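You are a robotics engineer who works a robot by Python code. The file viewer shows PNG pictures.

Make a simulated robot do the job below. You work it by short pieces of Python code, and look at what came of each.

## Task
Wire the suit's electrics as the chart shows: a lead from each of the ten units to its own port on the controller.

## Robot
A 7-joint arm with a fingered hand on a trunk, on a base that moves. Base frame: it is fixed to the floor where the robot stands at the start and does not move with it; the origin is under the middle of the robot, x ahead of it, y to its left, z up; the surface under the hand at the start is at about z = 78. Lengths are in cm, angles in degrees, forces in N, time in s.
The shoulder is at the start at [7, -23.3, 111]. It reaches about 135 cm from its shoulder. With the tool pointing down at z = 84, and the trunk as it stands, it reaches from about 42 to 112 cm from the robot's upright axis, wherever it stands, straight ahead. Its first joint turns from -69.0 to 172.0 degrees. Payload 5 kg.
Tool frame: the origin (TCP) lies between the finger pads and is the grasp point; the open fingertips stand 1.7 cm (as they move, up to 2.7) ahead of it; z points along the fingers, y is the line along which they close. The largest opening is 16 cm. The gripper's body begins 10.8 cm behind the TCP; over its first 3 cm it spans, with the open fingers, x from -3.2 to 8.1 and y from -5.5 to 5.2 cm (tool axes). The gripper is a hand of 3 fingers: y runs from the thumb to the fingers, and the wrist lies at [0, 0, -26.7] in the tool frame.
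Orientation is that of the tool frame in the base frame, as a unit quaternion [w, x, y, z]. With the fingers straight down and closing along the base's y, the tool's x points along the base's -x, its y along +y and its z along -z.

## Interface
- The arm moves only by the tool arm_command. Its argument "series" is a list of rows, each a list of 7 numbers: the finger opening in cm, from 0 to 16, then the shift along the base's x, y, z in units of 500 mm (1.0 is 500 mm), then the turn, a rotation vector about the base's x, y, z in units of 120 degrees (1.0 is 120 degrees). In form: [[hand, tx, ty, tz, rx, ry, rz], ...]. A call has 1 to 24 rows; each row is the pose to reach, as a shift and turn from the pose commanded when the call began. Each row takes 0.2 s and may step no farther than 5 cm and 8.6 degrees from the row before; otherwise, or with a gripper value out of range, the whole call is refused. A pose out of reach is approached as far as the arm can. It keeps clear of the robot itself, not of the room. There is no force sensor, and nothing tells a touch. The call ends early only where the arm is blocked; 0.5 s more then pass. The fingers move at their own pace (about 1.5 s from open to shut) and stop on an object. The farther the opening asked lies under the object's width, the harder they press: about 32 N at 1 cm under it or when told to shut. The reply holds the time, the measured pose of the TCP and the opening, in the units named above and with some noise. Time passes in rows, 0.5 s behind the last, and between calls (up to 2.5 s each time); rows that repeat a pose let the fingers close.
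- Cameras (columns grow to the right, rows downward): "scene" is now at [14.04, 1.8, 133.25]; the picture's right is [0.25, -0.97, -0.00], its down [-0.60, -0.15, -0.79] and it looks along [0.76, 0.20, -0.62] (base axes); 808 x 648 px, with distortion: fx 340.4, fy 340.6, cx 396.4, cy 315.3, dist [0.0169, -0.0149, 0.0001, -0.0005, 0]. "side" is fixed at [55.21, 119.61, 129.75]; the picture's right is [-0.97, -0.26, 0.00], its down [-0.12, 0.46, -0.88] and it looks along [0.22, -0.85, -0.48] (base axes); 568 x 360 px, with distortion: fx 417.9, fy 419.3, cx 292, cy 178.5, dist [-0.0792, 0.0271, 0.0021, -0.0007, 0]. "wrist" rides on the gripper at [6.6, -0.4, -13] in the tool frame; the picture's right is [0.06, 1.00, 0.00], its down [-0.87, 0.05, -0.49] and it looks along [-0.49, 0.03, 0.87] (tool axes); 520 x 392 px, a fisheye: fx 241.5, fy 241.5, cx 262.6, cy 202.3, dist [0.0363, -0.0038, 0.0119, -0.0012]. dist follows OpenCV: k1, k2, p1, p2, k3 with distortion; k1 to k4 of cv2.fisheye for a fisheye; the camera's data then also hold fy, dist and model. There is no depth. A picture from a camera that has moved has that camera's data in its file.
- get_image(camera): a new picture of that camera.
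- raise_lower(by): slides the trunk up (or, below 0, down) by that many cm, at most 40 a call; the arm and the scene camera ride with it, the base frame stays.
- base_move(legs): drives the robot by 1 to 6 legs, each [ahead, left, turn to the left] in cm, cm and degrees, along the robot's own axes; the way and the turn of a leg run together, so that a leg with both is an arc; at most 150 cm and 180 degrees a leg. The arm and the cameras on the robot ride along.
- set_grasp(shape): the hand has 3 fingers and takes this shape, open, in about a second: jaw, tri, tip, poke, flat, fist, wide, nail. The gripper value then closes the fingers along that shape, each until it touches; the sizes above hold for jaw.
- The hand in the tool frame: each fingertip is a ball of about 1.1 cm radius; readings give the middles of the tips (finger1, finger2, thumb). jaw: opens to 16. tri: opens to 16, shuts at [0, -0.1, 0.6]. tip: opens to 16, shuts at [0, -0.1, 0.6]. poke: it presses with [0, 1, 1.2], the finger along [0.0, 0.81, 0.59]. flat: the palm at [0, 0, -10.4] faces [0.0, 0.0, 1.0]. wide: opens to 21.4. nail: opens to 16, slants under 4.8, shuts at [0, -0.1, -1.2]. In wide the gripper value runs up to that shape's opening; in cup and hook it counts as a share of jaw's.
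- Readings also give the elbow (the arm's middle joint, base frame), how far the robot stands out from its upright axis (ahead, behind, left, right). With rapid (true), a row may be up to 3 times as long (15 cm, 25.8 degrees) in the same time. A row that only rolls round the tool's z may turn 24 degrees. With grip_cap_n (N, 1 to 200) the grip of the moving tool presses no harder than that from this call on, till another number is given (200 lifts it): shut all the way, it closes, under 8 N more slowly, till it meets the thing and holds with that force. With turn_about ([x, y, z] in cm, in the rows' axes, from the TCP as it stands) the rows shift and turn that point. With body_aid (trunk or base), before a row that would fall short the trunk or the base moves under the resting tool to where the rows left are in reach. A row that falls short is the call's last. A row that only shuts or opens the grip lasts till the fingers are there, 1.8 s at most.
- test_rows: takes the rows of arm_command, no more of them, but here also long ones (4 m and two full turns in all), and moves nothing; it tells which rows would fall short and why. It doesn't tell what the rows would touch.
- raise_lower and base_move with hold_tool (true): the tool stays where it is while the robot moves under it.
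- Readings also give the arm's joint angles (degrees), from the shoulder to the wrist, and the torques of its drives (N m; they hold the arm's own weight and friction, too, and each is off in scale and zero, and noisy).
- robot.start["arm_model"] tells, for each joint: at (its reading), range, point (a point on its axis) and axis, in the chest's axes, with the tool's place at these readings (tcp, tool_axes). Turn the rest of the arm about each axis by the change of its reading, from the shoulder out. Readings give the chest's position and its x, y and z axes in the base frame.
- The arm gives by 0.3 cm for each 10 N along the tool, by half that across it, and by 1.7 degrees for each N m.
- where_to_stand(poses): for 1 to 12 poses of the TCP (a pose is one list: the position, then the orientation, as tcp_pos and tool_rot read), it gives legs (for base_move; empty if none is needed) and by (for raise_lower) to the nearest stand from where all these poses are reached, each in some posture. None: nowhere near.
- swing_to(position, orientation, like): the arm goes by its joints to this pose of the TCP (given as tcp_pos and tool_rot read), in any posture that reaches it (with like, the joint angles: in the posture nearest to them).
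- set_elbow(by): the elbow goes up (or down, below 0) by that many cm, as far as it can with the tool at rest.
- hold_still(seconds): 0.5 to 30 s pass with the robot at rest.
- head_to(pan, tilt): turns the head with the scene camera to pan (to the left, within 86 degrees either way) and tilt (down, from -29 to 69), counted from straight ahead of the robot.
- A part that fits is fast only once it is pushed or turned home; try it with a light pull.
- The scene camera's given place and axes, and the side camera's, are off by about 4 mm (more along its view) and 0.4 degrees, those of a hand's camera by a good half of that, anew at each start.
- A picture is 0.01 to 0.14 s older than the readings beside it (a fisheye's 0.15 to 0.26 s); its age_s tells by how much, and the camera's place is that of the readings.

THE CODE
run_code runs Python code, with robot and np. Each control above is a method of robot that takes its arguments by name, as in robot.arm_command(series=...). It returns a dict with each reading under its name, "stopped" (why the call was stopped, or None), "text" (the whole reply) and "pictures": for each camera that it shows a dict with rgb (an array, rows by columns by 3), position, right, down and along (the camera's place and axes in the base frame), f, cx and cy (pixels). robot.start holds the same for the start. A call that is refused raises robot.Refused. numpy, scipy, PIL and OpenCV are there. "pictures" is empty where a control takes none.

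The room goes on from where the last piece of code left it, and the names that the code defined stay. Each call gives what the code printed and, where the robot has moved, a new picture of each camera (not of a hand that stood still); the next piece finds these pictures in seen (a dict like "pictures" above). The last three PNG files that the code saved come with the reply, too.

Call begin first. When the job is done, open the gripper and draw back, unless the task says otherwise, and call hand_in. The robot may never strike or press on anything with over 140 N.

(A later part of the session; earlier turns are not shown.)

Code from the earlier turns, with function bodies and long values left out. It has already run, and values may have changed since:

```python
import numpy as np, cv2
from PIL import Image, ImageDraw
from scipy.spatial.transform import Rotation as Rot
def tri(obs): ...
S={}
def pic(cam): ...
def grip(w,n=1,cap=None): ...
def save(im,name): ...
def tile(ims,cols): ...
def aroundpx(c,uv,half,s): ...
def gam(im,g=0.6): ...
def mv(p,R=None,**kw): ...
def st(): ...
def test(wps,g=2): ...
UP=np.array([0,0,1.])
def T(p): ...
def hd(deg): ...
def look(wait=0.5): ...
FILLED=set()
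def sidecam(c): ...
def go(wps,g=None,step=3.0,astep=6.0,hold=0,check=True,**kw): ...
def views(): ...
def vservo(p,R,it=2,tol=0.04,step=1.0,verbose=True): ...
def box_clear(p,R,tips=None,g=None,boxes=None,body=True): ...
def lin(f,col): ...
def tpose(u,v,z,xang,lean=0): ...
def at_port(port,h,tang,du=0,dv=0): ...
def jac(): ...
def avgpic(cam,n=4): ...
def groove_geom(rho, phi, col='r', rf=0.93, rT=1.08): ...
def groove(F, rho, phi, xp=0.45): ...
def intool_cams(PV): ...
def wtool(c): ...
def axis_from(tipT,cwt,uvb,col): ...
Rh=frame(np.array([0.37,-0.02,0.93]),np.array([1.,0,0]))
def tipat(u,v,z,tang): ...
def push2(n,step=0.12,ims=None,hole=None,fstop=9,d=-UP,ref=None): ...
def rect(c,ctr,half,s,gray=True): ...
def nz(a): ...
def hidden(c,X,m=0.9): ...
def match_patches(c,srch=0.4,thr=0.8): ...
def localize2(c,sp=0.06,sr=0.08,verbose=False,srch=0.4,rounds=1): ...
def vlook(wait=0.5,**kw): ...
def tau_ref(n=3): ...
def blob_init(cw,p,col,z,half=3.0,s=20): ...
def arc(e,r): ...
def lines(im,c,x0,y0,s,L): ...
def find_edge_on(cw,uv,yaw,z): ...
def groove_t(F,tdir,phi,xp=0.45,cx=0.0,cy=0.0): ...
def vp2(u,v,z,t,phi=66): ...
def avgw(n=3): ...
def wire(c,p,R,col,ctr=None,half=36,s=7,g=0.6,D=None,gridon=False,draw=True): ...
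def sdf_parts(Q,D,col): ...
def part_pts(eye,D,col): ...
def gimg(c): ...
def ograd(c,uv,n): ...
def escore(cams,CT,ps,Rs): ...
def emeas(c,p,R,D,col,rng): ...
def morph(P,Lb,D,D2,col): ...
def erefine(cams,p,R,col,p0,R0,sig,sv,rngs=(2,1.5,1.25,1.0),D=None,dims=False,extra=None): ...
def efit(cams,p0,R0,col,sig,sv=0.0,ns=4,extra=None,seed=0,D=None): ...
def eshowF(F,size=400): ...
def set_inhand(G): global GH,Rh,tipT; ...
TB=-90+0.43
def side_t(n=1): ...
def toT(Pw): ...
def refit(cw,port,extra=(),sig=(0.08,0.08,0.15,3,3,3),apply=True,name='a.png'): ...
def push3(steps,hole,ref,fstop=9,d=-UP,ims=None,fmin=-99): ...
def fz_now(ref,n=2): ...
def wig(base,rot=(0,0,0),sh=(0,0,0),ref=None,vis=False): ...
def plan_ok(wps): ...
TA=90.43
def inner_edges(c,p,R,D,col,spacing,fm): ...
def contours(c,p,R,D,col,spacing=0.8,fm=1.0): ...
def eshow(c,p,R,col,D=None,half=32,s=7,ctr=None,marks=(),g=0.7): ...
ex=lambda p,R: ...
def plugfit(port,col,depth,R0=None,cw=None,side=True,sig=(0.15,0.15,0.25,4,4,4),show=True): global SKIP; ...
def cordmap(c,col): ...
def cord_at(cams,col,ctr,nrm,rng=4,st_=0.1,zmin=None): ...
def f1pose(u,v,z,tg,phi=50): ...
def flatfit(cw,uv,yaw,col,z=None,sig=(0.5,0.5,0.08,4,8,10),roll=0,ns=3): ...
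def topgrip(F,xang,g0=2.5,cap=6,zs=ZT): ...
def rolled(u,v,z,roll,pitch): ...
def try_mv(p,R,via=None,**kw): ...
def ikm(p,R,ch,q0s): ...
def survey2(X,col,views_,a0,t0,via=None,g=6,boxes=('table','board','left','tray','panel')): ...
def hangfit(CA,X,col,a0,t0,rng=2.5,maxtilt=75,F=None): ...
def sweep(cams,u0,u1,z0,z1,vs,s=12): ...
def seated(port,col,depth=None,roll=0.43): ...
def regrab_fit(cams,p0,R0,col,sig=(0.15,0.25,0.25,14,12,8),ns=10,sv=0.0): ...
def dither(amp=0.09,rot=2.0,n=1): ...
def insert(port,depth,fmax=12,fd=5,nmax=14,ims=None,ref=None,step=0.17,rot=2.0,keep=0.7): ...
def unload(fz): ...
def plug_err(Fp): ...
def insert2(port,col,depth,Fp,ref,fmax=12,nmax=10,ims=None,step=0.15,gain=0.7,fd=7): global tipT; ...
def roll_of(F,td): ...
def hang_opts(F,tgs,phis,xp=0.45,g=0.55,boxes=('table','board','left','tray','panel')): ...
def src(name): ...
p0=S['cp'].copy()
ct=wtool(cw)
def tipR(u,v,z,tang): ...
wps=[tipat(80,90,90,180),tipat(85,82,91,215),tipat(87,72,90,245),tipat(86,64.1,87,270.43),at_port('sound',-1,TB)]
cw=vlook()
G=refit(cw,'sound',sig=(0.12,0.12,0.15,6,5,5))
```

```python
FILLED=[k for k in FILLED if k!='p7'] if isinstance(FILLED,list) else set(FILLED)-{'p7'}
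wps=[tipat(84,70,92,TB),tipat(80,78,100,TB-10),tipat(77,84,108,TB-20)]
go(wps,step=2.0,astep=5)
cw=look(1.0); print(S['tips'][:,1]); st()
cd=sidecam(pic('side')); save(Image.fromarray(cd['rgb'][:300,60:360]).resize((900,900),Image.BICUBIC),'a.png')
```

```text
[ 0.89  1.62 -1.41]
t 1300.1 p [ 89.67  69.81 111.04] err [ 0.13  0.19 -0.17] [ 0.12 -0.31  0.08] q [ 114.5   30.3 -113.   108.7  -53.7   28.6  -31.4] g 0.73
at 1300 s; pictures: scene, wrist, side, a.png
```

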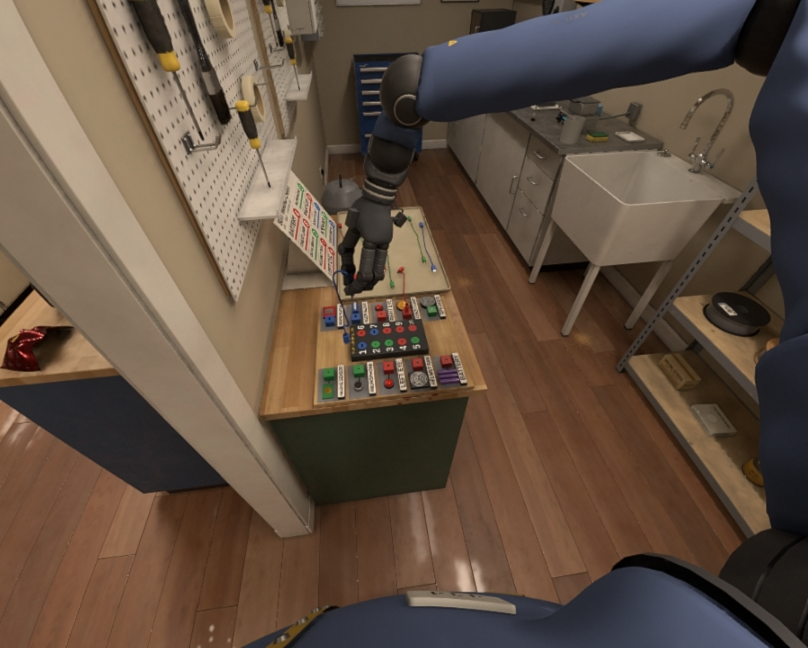

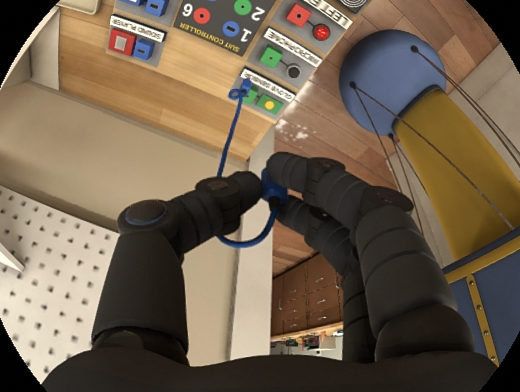

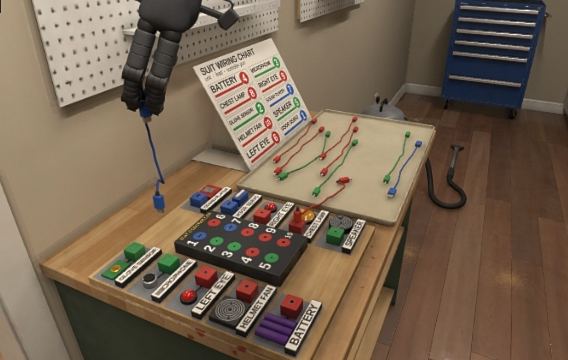

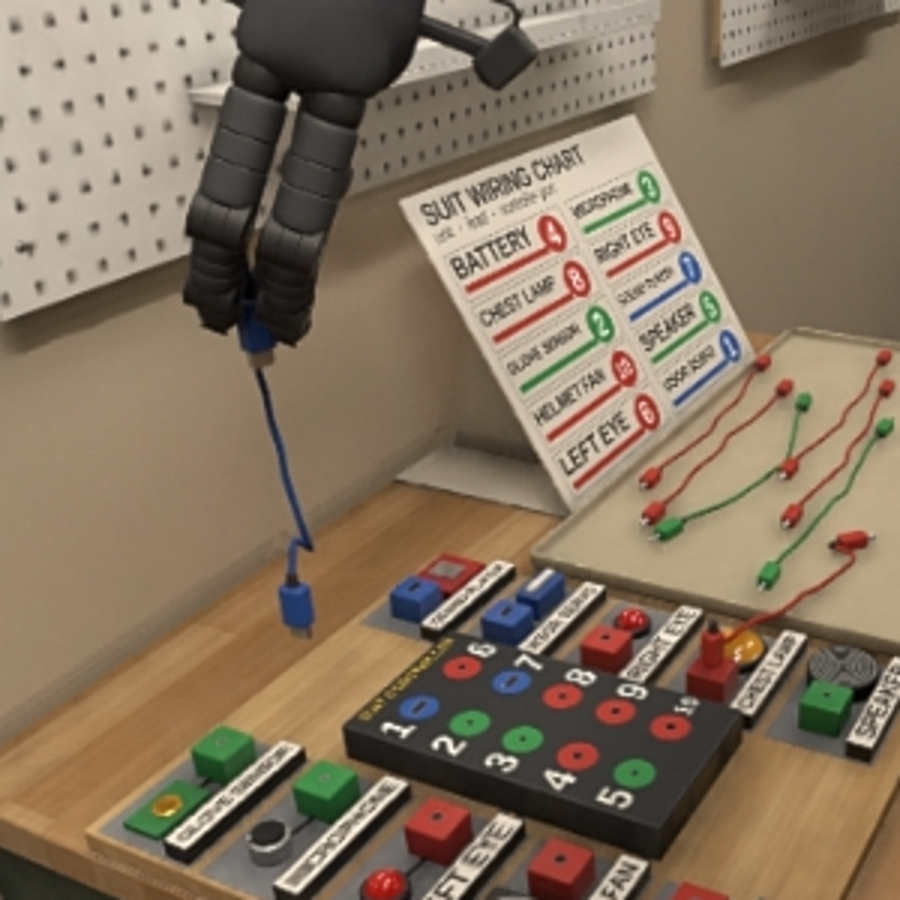

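```python
cw=avgw(2); cd=sidecam(avgpic('side',3)[0]); cs_=pic('scene')
save(tile([gam(aroundpx(cw,(240,92),22,10),0.8),gam(aroundpx(cd,(160,190),24,9),0.8),gam(aroundpx(cs_,(346,330),20,11),0.8)],3),'a.png')
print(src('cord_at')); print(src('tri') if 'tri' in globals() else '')
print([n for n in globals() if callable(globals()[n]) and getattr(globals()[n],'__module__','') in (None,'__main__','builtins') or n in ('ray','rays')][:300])
```

```text
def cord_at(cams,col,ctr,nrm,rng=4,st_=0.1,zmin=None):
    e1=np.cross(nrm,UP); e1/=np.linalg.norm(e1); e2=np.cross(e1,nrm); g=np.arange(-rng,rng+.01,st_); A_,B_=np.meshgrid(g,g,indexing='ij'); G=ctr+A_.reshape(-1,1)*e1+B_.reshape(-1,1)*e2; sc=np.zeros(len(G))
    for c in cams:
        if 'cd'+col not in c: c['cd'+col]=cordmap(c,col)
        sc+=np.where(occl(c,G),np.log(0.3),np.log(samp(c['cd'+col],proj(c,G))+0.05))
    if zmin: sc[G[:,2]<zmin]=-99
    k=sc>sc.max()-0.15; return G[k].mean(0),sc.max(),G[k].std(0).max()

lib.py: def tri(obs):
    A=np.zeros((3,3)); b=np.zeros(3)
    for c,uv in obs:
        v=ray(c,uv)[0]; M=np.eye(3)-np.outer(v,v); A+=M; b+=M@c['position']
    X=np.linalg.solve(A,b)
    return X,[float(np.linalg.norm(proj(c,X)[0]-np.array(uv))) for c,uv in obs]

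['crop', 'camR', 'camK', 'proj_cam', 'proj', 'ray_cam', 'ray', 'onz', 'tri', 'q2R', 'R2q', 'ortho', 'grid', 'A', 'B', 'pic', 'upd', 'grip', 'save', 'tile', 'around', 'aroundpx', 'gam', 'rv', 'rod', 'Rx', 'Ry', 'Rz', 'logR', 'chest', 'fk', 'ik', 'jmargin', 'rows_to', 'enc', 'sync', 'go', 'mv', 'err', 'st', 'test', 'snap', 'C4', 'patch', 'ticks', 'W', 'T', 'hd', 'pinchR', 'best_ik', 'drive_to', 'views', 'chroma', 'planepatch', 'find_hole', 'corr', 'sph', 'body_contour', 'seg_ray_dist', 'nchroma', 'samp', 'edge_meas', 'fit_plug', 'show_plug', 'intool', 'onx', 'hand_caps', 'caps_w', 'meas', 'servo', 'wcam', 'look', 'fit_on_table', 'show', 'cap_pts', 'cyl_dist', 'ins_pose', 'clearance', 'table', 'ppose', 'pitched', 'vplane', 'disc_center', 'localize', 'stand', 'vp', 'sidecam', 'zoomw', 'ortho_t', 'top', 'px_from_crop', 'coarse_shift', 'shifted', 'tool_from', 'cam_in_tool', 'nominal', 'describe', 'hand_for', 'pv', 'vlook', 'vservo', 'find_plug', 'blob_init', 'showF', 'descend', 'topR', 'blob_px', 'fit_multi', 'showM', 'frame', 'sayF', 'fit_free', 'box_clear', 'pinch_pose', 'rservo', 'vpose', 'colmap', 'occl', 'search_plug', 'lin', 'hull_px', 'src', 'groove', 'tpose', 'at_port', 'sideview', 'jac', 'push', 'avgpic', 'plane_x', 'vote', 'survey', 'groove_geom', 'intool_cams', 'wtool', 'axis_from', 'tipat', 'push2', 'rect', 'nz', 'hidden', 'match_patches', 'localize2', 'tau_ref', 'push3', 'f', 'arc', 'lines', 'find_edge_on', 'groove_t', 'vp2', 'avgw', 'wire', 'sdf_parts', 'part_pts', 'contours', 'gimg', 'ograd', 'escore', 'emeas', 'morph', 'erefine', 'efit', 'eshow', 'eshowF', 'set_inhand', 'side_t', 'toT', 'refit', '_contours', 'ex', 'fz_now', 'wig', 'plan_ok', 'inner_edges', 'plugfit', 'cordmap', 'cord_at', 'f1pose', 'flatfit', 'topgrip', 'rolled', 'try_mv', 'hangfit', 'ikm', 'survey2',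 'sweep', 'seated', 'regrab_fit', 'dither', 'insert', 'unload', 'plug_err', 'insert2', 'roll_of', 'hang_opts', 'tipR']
at 1301 s; pictures: scene, wrist, side, a.png
```

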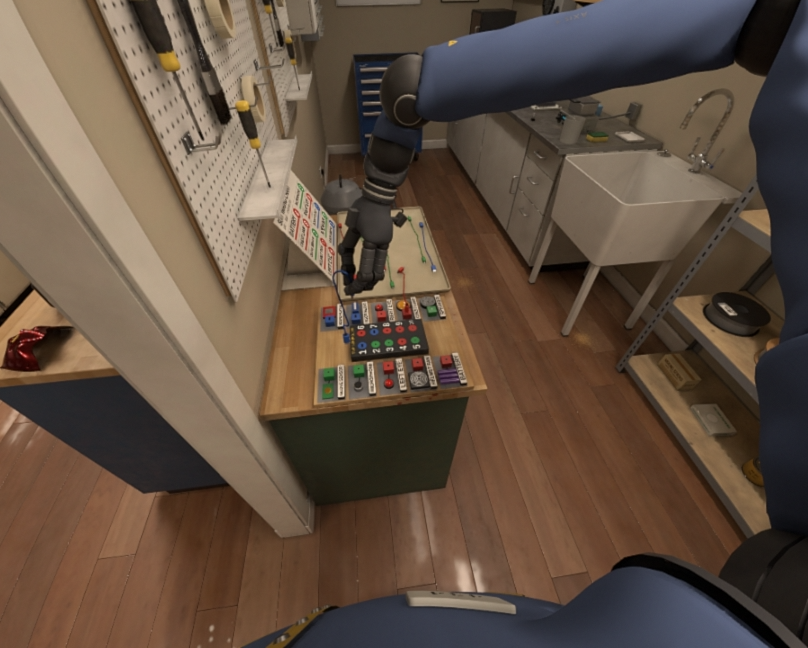

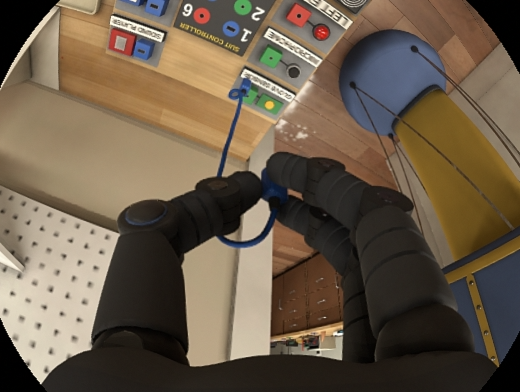

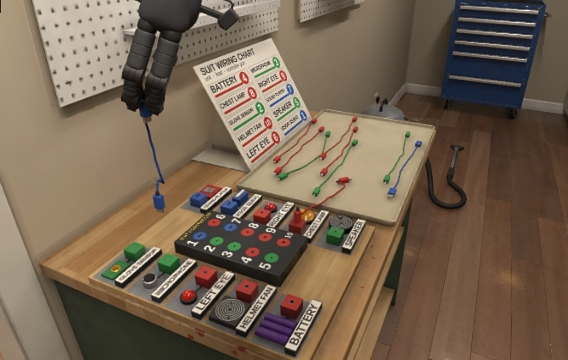

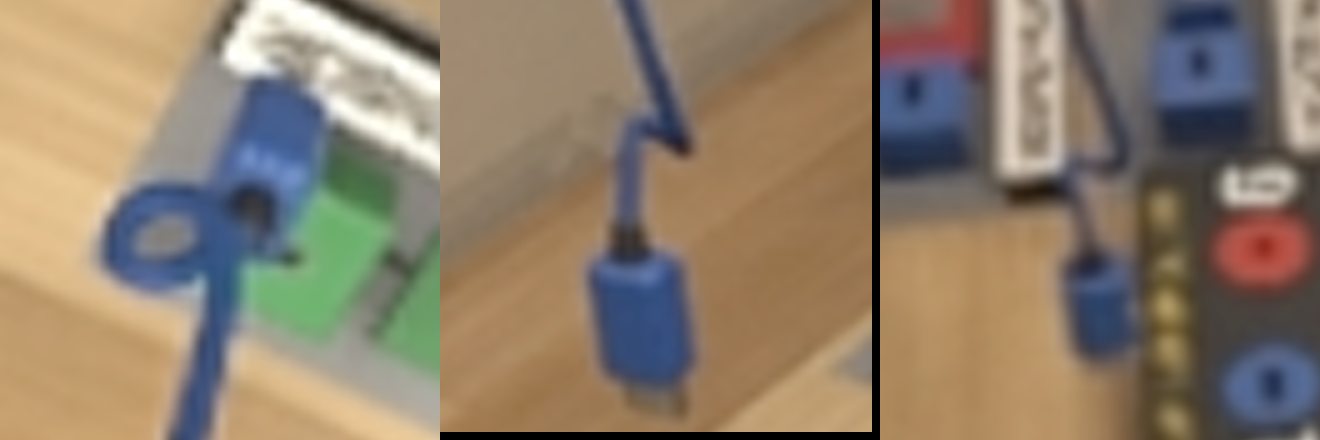

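```python
XA,e=tri([(cw,(244.8,86.2)),(cd,(158.3,200.5))]); print(T(XA),e)
XK,e=tri([(cw,(240,92.5)),(cd,(163,182))]); print('kink',T(XK),e)
Bc=S['mp']+S['mR']@GH['p']; print('B',T(Bc))
d=T(XA-Bc); print(d)
wps=[tipat(75-d[0]*0.7,95,108,TB-25),tipat(75-d[0]*0.7,100,105,TB-25),tipat(75-d[0]*0.7,100,93,TB-25)]
print(test(wps,0))
```

```text
[80.11 81.62 92.21] [0.02386658614571358, 0.018339562858020058]
kink [79.22 80.98 95.75] [1.9379880358633939, 1.3482551433266472]
B [ 77.02  84.1  110.14]
[  3.09  -2.48 -17.93]
every row is in reach
fingertips at the last pose, as now bent (base frame): [[86.8, 86.8, 95.2], [89.4, 88.1, 96.1], [88.5, 84.8, 95.9]]
at 1301 s; pictures: scene, wrist, side
```

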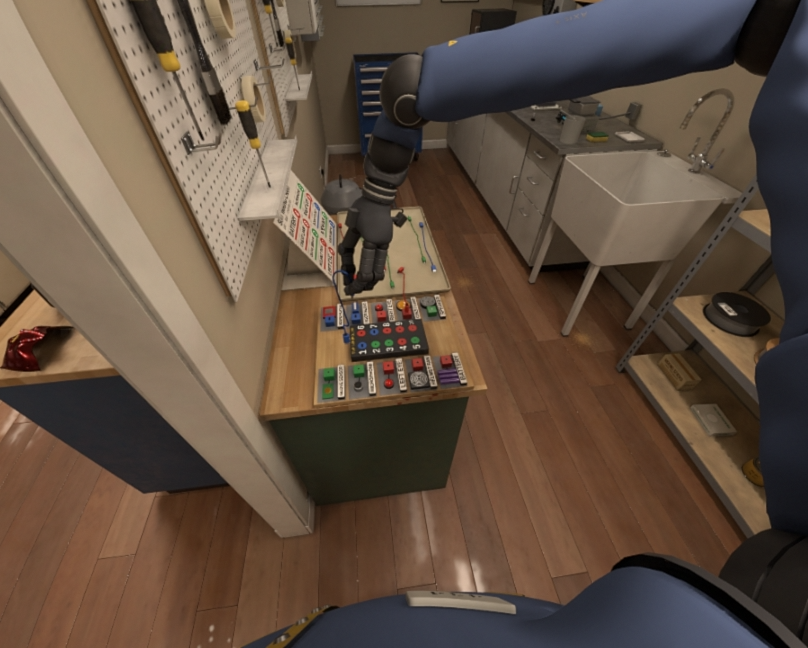

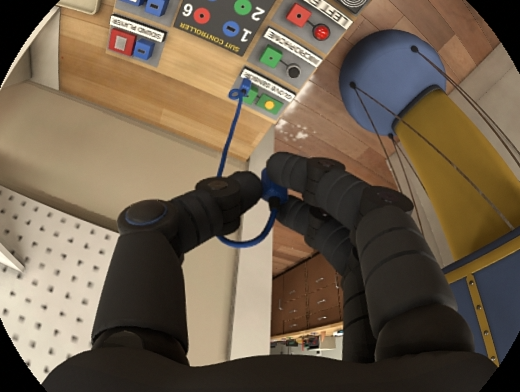

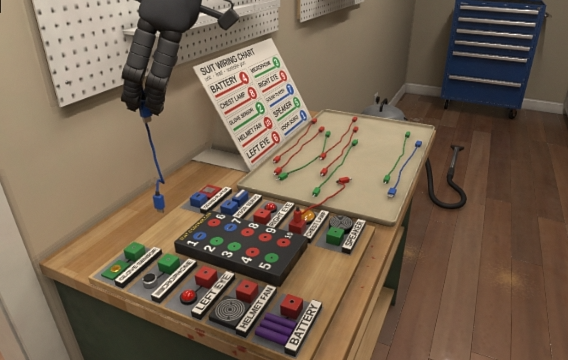

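```python
go([tipat(73,96,108,TB-25),tipat(73,99.5,103,TB-25),tipat(73,99.5,90,TB-25)],step=2.0,astep=5)
cw=look(1.0); cd=sidecam(pic('side')); ims=[Image.fromarray(cd['rgb'][120:360,40:280]).resize((480,480),Image.BICUBIC)]
go([tipat(74,94,88,TB-20),tipat(75.5,86,87.5,TB-10)],step=1.5,astep=5)
cw=look(.5); cd=sidecam(pic('side')); ims+=[Image.fromarray(cd['rgb'][120:360,40:280]).resize((480,480),Image.BICUBIC)]
print(S['tips'][:,1]); save(tile(ims,2),'a.png')
```

```text
[ 0.86  1.62 -1.41]
at 1310 s; pictures: scene, wrist, side, a.png
```

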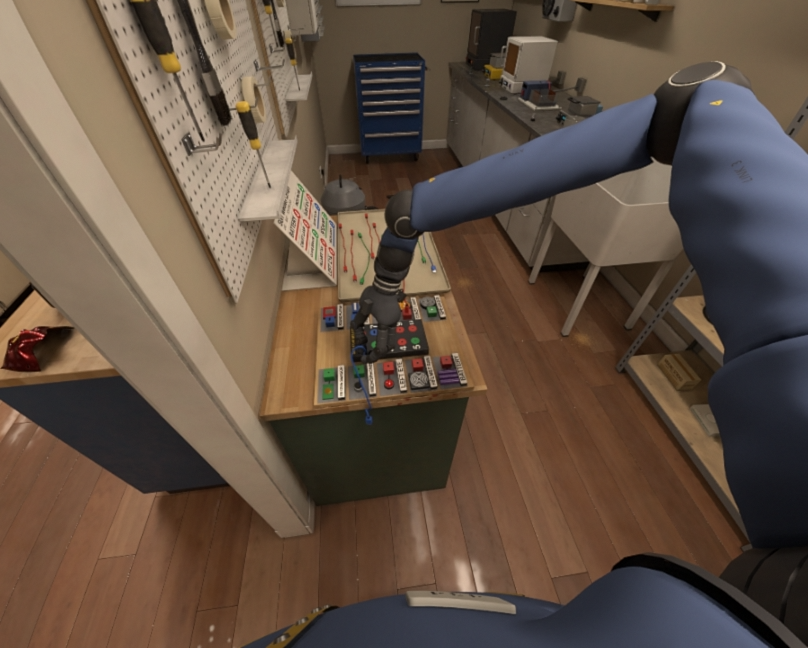

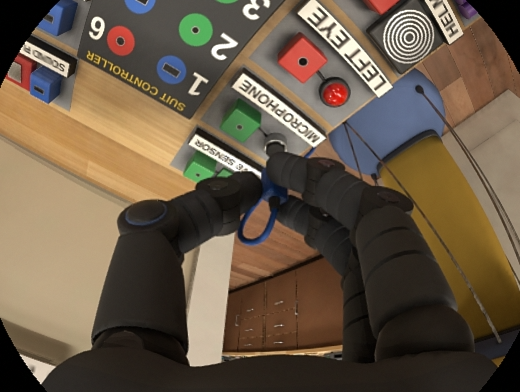

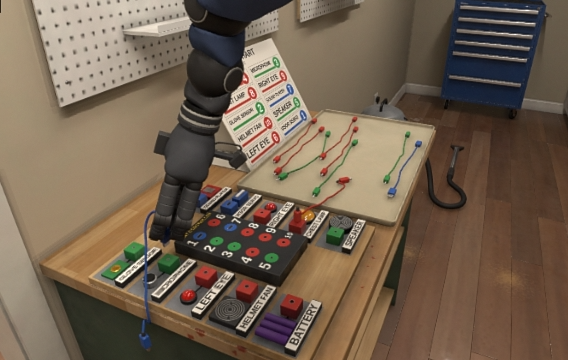

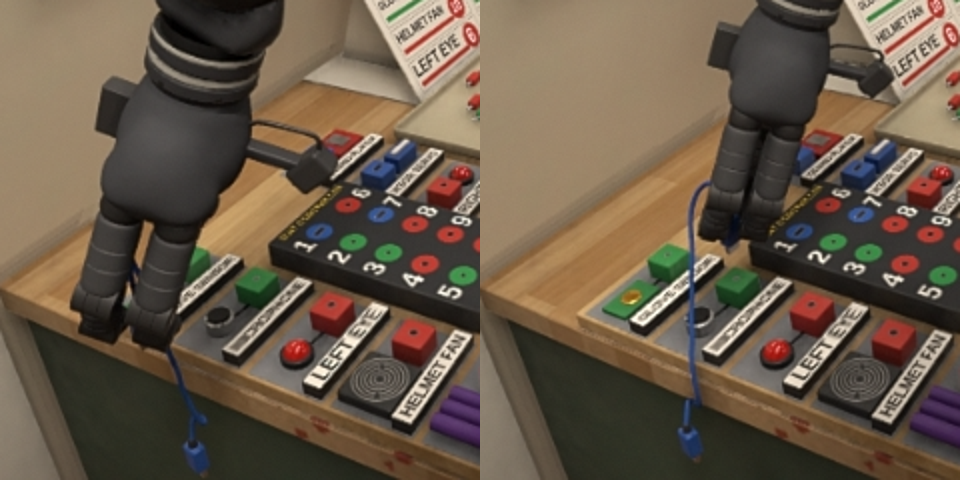

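```python
go([tipat(76.3,80,85.5,TB),at_port('p1',1.6,TB)],step=1.2,astep=4)
cw=vservo(*at_port('p1',1.2,TB),it=1)
G=refit(cw,'p1',sig=(0.12,0.12,0.15,5,4,4))
cw=vservo(*at_port('p1',0.5,TB),it=1)
G=refit(cw,'p1',sig=(0.08,0.08,0.1,3,3,3)); print(S['tips'][:,1])
```

```text
vservo [-0.01  0.18 -0.07] [0.23 0.08 0.15] 54
  vservo [-0.    0.04  0.05] [0.21 0.1  0.14] 54
 fit [-0.05  0.45  1.13] [0.34 0.01 0.94] [94, 26] rms 0.24 [0.03 0.01 0.05 2.01 0.75 0.78] [(np.float64(82.5), 0.0, 0.0), (np.float64(82.5), 0.0, 0.2)] dv [0. 0. 0.]
 tipT [0.72 0.48 3.22] axis [0.34 0.01 0.94] t [ 0.68 -0.69 -0.24]
  vservo [-0.01  0.03 -0.07] [0.18 0.21 0.12] 57
  vservo [ 0.02 -0.08  0.13] [0.19 0.19 0.12] 58
 fit [-0.05  0.44  1.13] [0.33 0.   0.94] [89, 18] rms 0.24 [0.03 0.01 0.06 1.8  0.86 0.94] [(np.float64(72.1), 0.0, 0.0), (np.float64(70.9), 0.02, 1.4)] dv [0.02 0.01 0.  ]
 tipT [0.69 0.44 3.23] axis [0.33 0.   0.94] t [ 0.69 -0.68 -0.24]
[ 0.86  1.62 -1.41]
at 1317 s; pictures: scene, wrist, side, a.png
```

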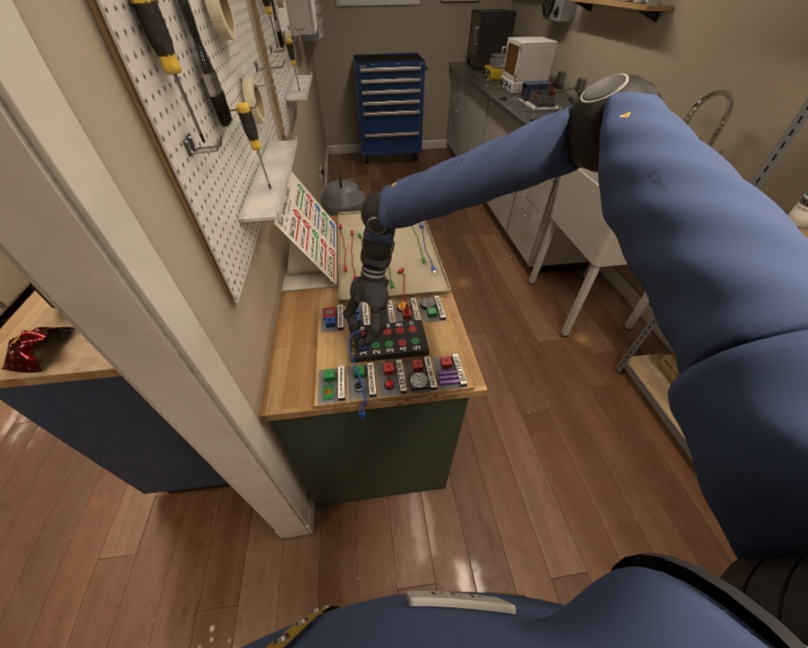

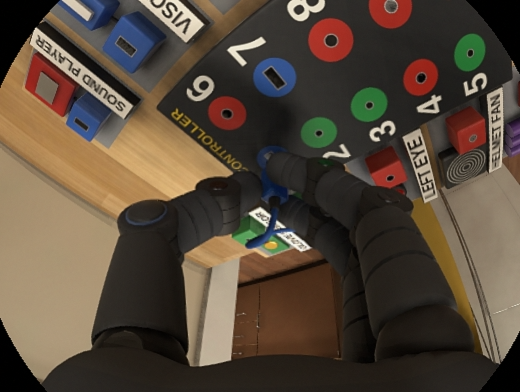

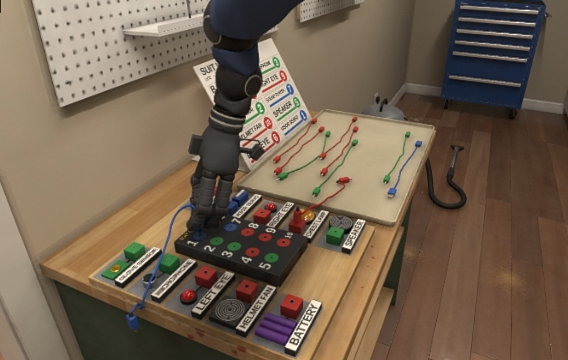

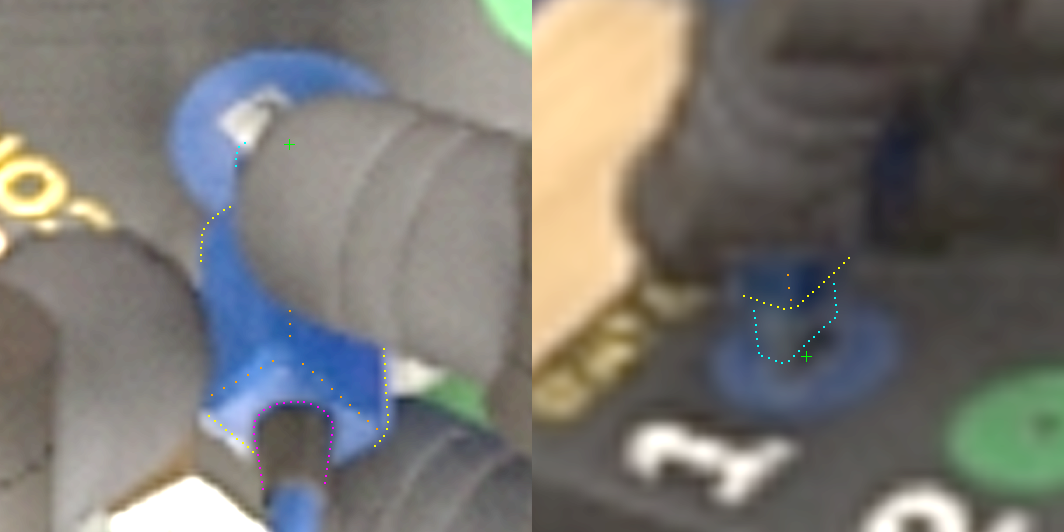

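```python
cw=vservo(*at_port('p1',0.2,TB),it=2)
ims=[]
log=insert('p1',0.35,fmax=8,fd=3.5,nmax=6,ims=ims,step=0.15,rot=2.0)
ref=S['ref']
Fp=plugfit('p1','b',max(log[-1][0],0),R0=S['vR']@GH['R'],cw=S['cw'])
save(tile(ims+eshowF(Fp,288),4),'a.png')
```

```text
vservo [ 0.04 -0.06 -0.04] [-0.03  0.2  -0.14] 57
  vservo [-0.01  0.05  0.01] [-0.04  0.17 -0.14] 56
  vservo [-0.07 -0.   -0.03] [-0.04  0.19 -0.13] 57
  d -0.09 F 0.6 [ 0.1  -0.01] [ 0.91  1.68 -1.41]
  d 0.01 F 1.3 [0.04 0.  ] [ 0.82  1.61 -1.41]
  d 0.10 F 3.2 [-0.02 -0.03] [ 0.82  1.56 -1.41]
  d 0.18 F 5.7 [-0.06 -0.11] [ 0.82  1.56 -1.41]
  d 0.24 F 5.4 [-0.03 -0.07] [ 0.78  1.56 -1.41]
  d 0.31 F 9.3 [-0.01 -0.04] [ 0.86  1.62 -1.41]
  depth 0.25 axis [-0.   -0.01 -1.  ] n [-1.    0.02 -0.  ] [81, 12] sdz 0.06
at 1333 s; pictures: scene, wrist, side, a.png
```

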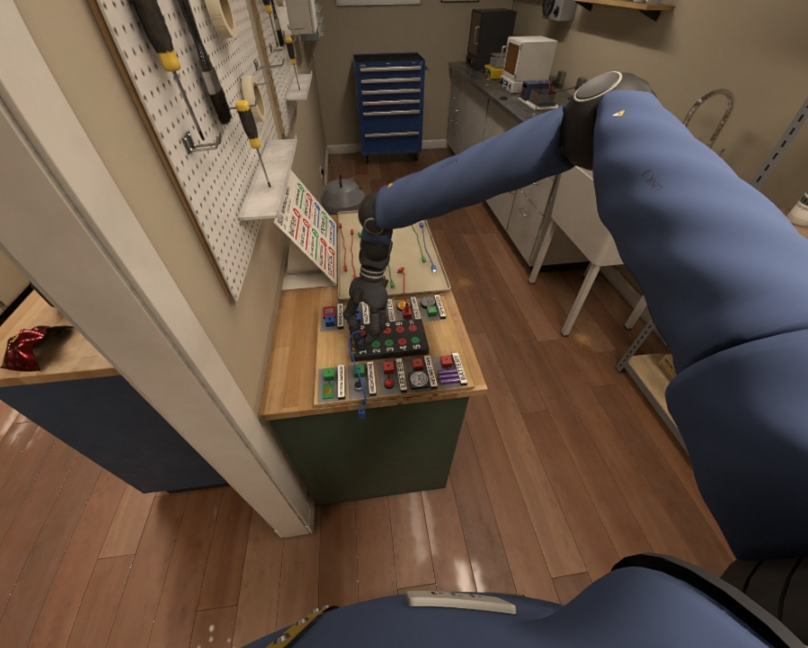

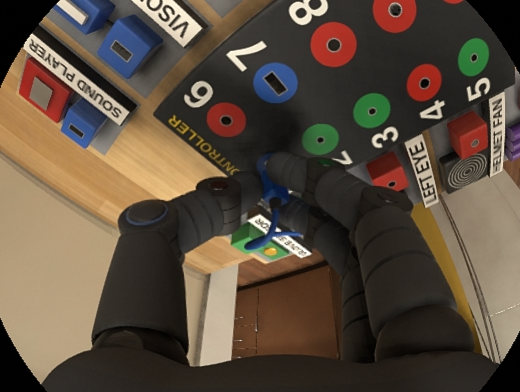

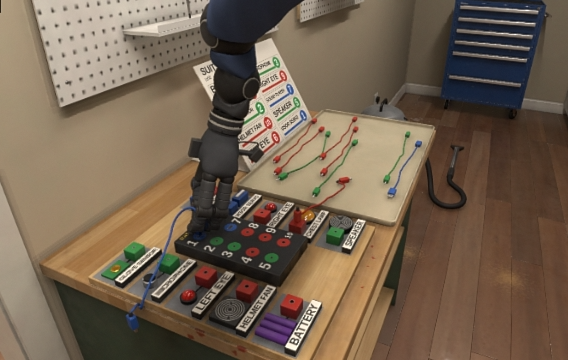

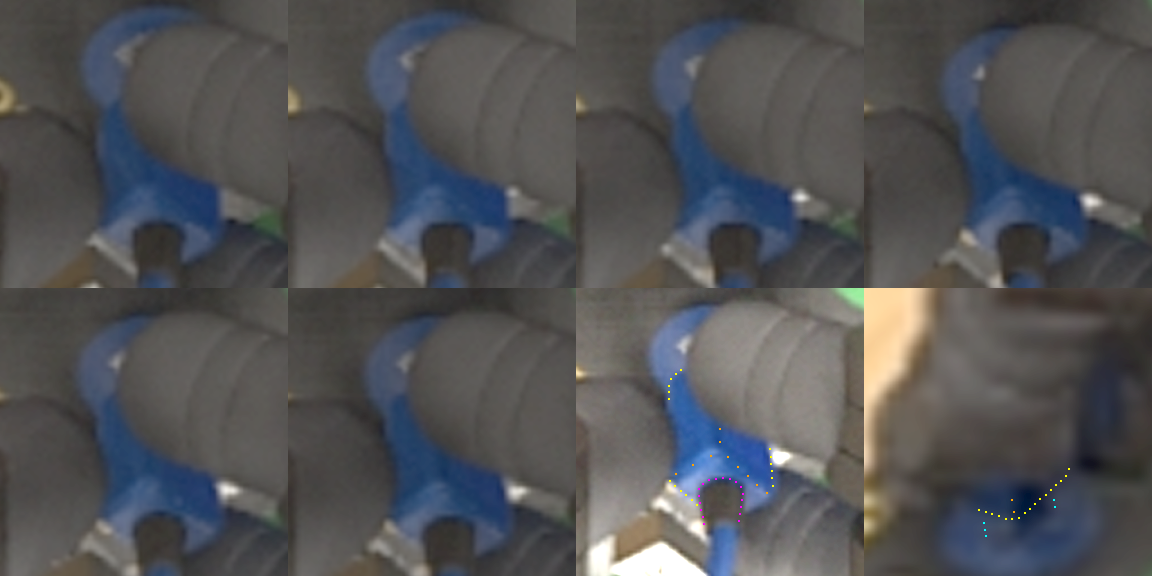

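```python
grip(0,2,cap=15); ims=[]
Fp,log=insert2('p1','b',0.8,Fp,ref,fmax=13,nmax=6,ims=ims,step=0.17)
save(tile(ims+eshowF(Fp,290)[1:],4),'a.png')
```

```text
depth 0.26 axis [ 0.01 -0.   -1.  ] n [-1.    0.03 -0.01] [75, 13] sdz 0.05
     F 9.8 tool z 2.91 [ 0.88  1.5  -1.24]
  depth 0.27 axis [ 0.03  0.02 -1.  ] n [-1.    0.06 -0.02] [75, 9] sdz 0.06
     F 13.3 tool z 2.81 [ 0.88  1.5  -1.24]
  depth 0.43 axis [ 0.04  0.04 -1.  ] n [-1.    0.06 -0.04] [75, 9] sdz 0.07
     F 9.4 tool z 2.66 [ 0.94  1.4  -1.44]
  depth 0.34 axis [ 0.03  0.07 -1.  ] n [-1.    0.04 -0.02] [84, 2] sdz 0.10
     F 9.9 tool z 2.49 [ 0.9   1.4  -1.44]
  depth 0.45 axis [ 0.02  0.   -1.  ] n [-1.    0.03 -0.02] [102, 0] sdz 0.06
     F 9.8 tool z 2.37 [ 1.05  1.36 -1.44]
  depth 0.74 axis [ 0.01 -0.01 -1.  ] n [-1.   -0.02 -0.01] [104, 4] sdz 0.06
     F 7.8 tool z 2.07 [ 1.05  1.36 -1.36]
at 1355 s; pictures: scene, wrist, side, a.png
```

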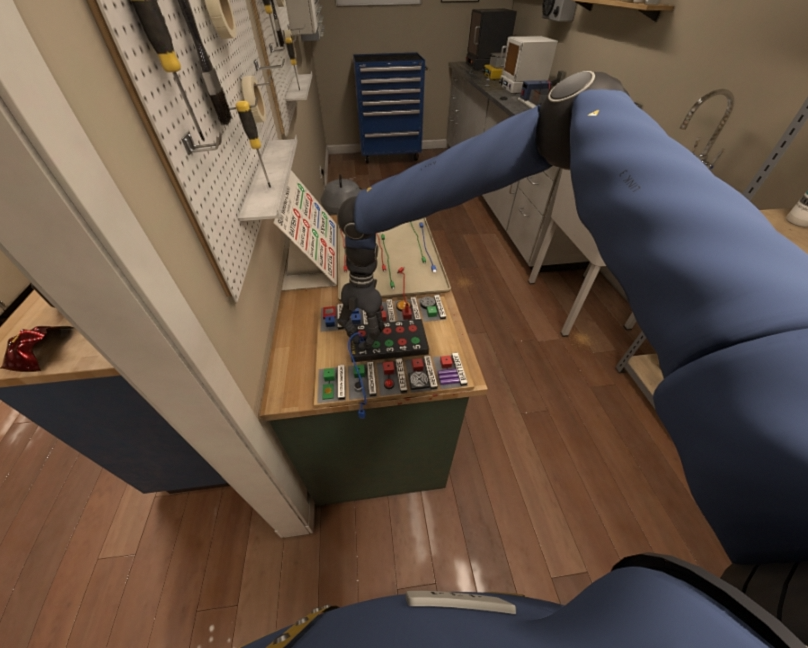

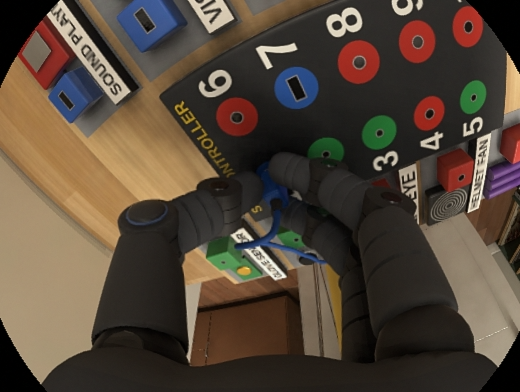

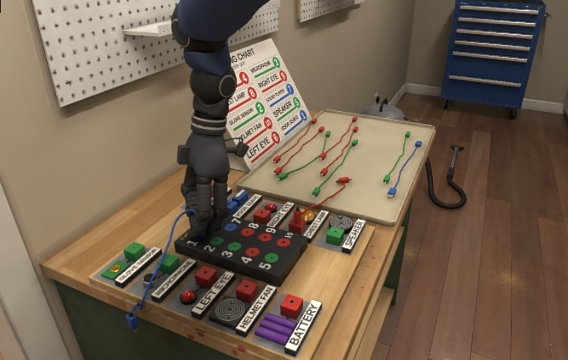

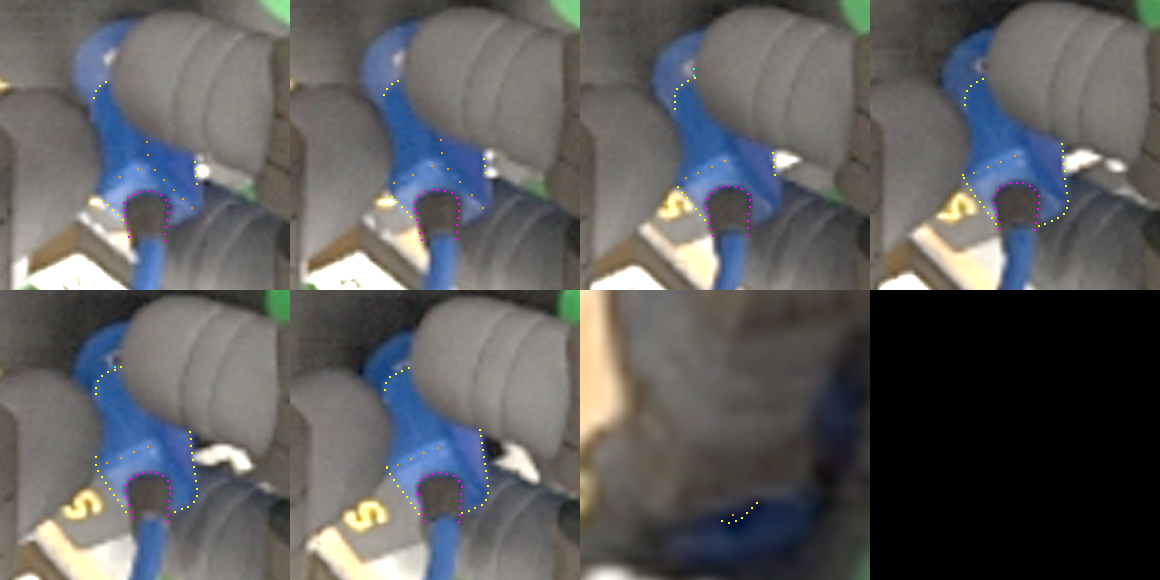

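```python
unload(7); grip(0.9,1,cap=5); grip(1.4); grip(2.4,2)
mv(S['cp']+UP*0.9,step=0.5)
cw=vlook(); Fp=plugfit('p1','b',0.7,R0=Fp['R'],cw=cw)
ims=eshowF(Fp,350)
mv(S['cp']+UP*1.2+hd(225)*2.5,step=0.7,g=3.5)
cw=vlook(); Fp=plugfit('p1','b',Fp['depth'],R0=Fp['R'],cw=cw)
ims+=eshowF(Fp,350); save(tile(ims,4),'a.png')
```

```text
depth 0.87 axis [-0.02 -0.04 -1.  ] n [-1.   -0.01  0.02] [134, 13] sdz 0.05
  depth 0.86 axis [-0.02 -0.04 -1.  ] n [-1.    0.02  0.02] [132, 57] sdz 0.04
at 1361 s; pictures: scene, wrist, side, a.png
```

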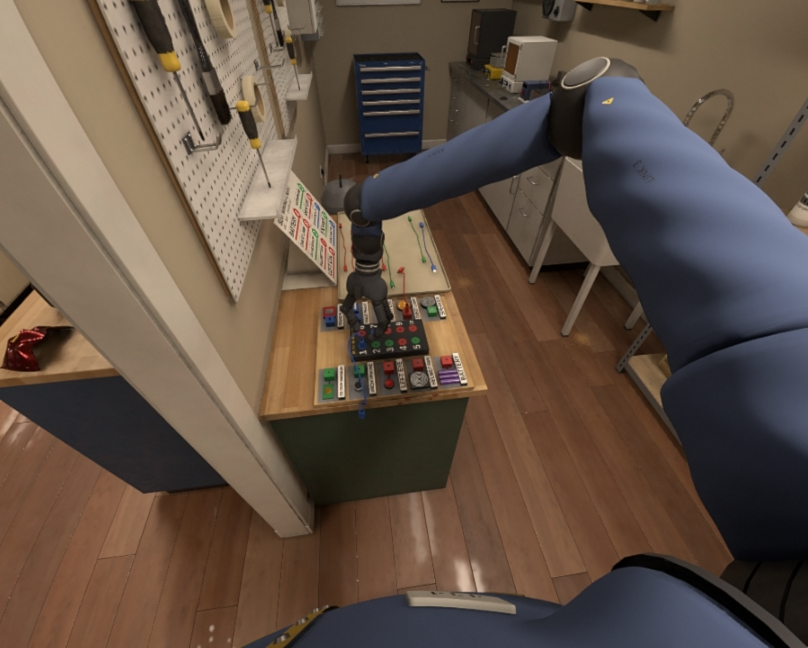

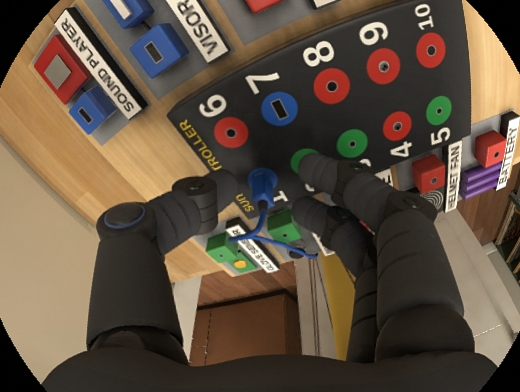

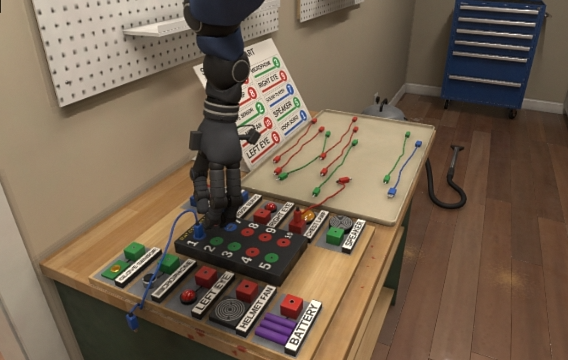

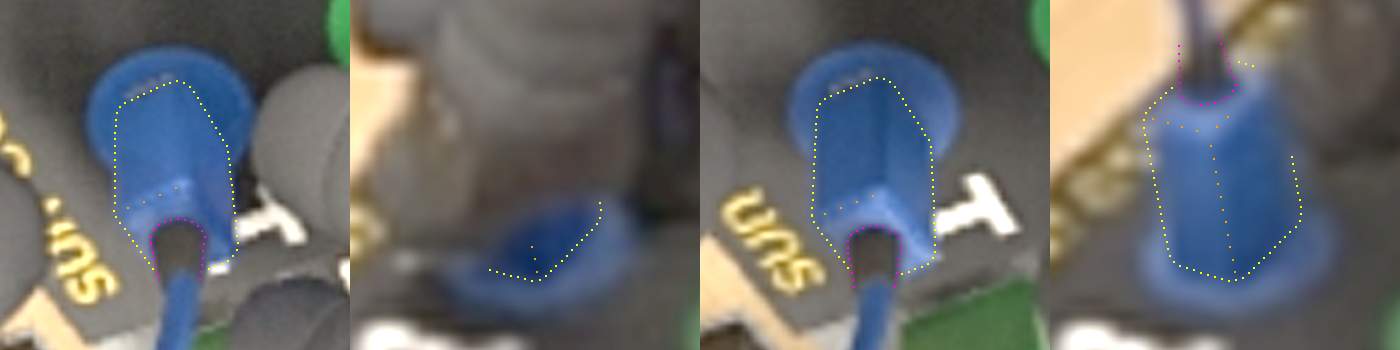

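```python
go([(S['cp']+hd(225)*2+UP*8,None)],step=2)
go([tpose(68,80,99,160),tpose(70,92,98,120)],g=5)
cw,cs_,cd=views()
X,e=tri([(cs_,(362,413)),(cd,(134,323))]); print(T(X),e)
try:
    F=survey2(X,'b',[(125,58,(-4,7,3)),(95,58,(0,6,2.5)),(75,62,(3.5,6.5,3))],nz(-UP+hd(90)*0.5),hd(90),via=[tpose(70,102,90,120)])
except Exception as e: print('ERR',e)
st()
```

```text
[78.32 93.82 75.96] [0.40175192736036636, 0.6594440503435595]
 plug [78.35 94.31 76.77] a [-0.   -0.01 -1.  ] w [-0.96  0.27 -0.  ] [159, 187, 168] rms 0.25 sd [0.04 0.06 0.05 0.88 0.42 0.28] [406, 405, 342, 306, 267, 250]
t 1375.5 p [97.37 85.72 79.44] err [ 0.15 -0.02 -0.01] [ 0.08 -0.14  0.04] q [  97.2  -10.7 -131.4  123.8  -74.7  -31.7  151.7] g 5.92
at 1375 s; pictures: scene, wrist, side, a.png
```

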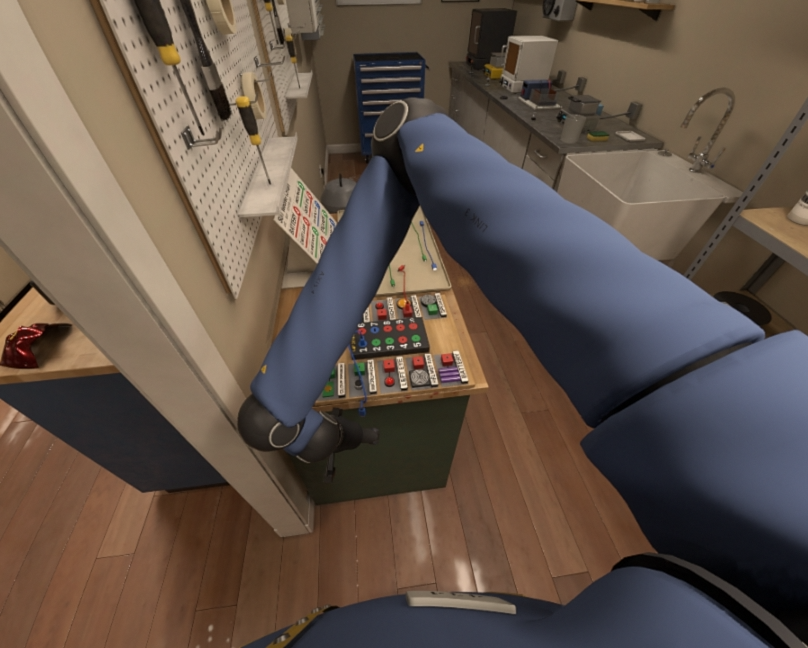

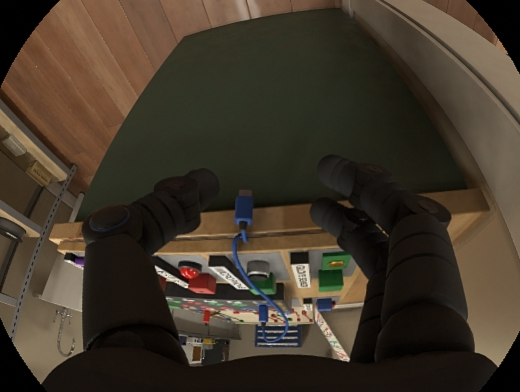

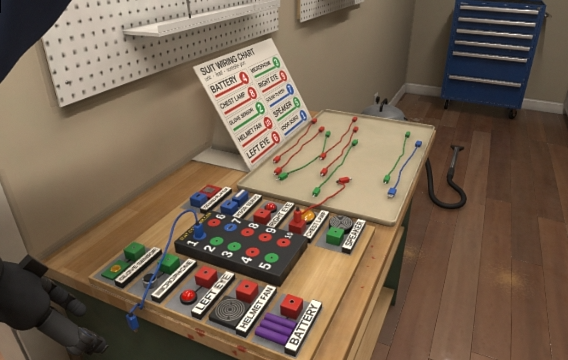

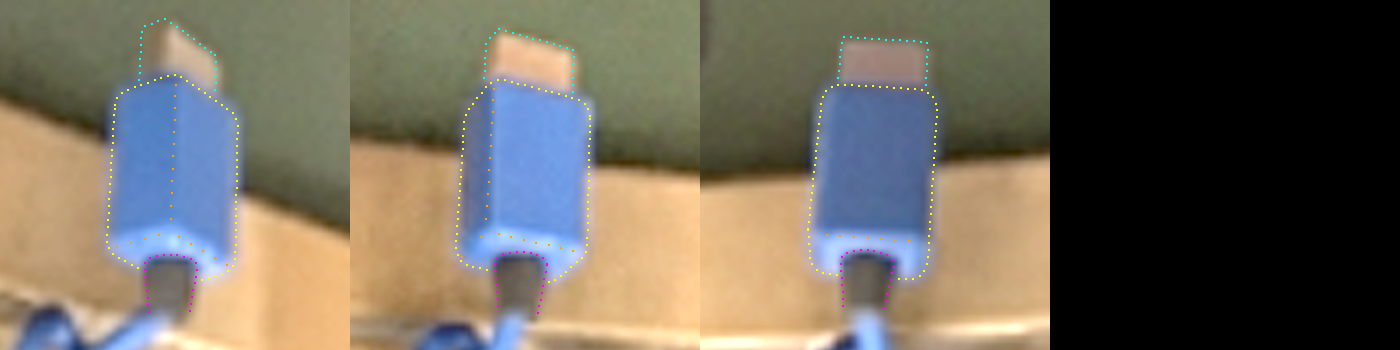

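```python
FA=F
hang_opts(FA,[90,100,110,120],[40,45,50,55,62])
for tg in (100,110):
  for phi in (45,50,55):
    for cx in (0,-0.25,-0.5):
        p,R=groove_t(FA,hd(tg),phi,xp=0.35,cx=cx,cy=0.35)
        print(tg,phi,cx,box_clear(p,R,g=2.8,boxes=('table','board')),box_clear(p,R,g=1.0,boxes=('table','board')))
```

```text
90 roll 16 [(40, 0.05, -0.12, 0.1), (45, -0.12, -0.06, 0.12), (50, -0.29, 0.0, 0.15), (55, -0.42, 0.04, 0.18), (62, -0.55, 0.08, 0.24)]
100 roll 26 [(40, 0.34, -0.04, 0.18), (45, 0.18, 0.0, 0.23), (50, 0.01, 0.06, 0.27), (55, -0.13, 0.1, 0.3), (62, -0.3, 0.16, 0.34)]
110 roll 36 [(40, -0.16, 0.06, 0.25), (45, -0.19, 0.08, 0.3), (50, -0.23, 0.12, 0.33), (55, -0.25, 0.14, 0.37), (62, -0.28, 0.16, 0.43)]
120 roll 46 [(40, -0.62, 0.14, 0.25), (45, -0.63, 0.14, 0.29), (50, -0.63, 0.14, 0.34), (55, -0.64, 0.14, 0.38), (62, -0.63, 0.12, 0.43)]
100 45 0 {'table': 0.16, 'board': 0.7} {'table': 0.01, 'board': 0.55}
100 45 -0.25 {'table': 0.41, 'board': 0.95} {'table': 0.25, 'board': 0.79}
100 45 -0.5 {'table': 0.65, 'board': 1.2} {'table': 0.5, 'board': 1.04}
100 50 0 {'table': 0.07, 'board': 0.62} {'table': -0.09, 'board': 0.46}
100 50 -0.25 {'table': 0.32, 'board': 0.86} {'table': 0.16, 'board': 0.71}
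100 50 -0.5 {'table': 0.56, 'board': 1.11} {'table': 0.41, 'board': 0.95}
100 55 0 {'table': -0.01, 'board': 0.54} {'table': -0.16, 'board': 0.39}
100 55 -0.25 {'table': 0.24, 'board': 0.79} {'table': 0.08, 'board': 0.63}
100 55 -0.5 {'table': 0.48, 'board': 1.03} {'table': 0.33, 'board': 0.88}
110 45 0 {'table': -0.24, 'board': 0.53} {'table': 0.07, 'board': 0.79}
110 45 -0.25 {'table': -0.01, 'board': 0.74} {'table': 0.3, 'board': 1.02}
110 45 -0.5 {'table': 0.23, 'board': 0.95} {'table': 0.53, 'board': 1.24}
110 50 0 {'table': -0.25, 'board': 0.52} {'table': 0.06, 'board': 0.71}
110 50 -0.25 {'table': -0.01, 'board': 0.73} {'table': 0.3, 'board': 0.94}
110 50 -0.5 {'table': 0.22, 'board': 0.95} {'table': 0.53, 'board': 1.18}
110 55 0 {'table': -0.25, 'board': 0.52} {'table': 0.06, 'board': 0.64}
110 55 -0.25 {'table': -0.01, 'board': 0.73} {'table': 0.29, 'board': 0.87}
110 55 -0.5 {'table': 0.22, 'board': 0.94} {'table': 0.53, 'board': 1.11}
at 1375 s; pictures: none, as the robot has not moved
```

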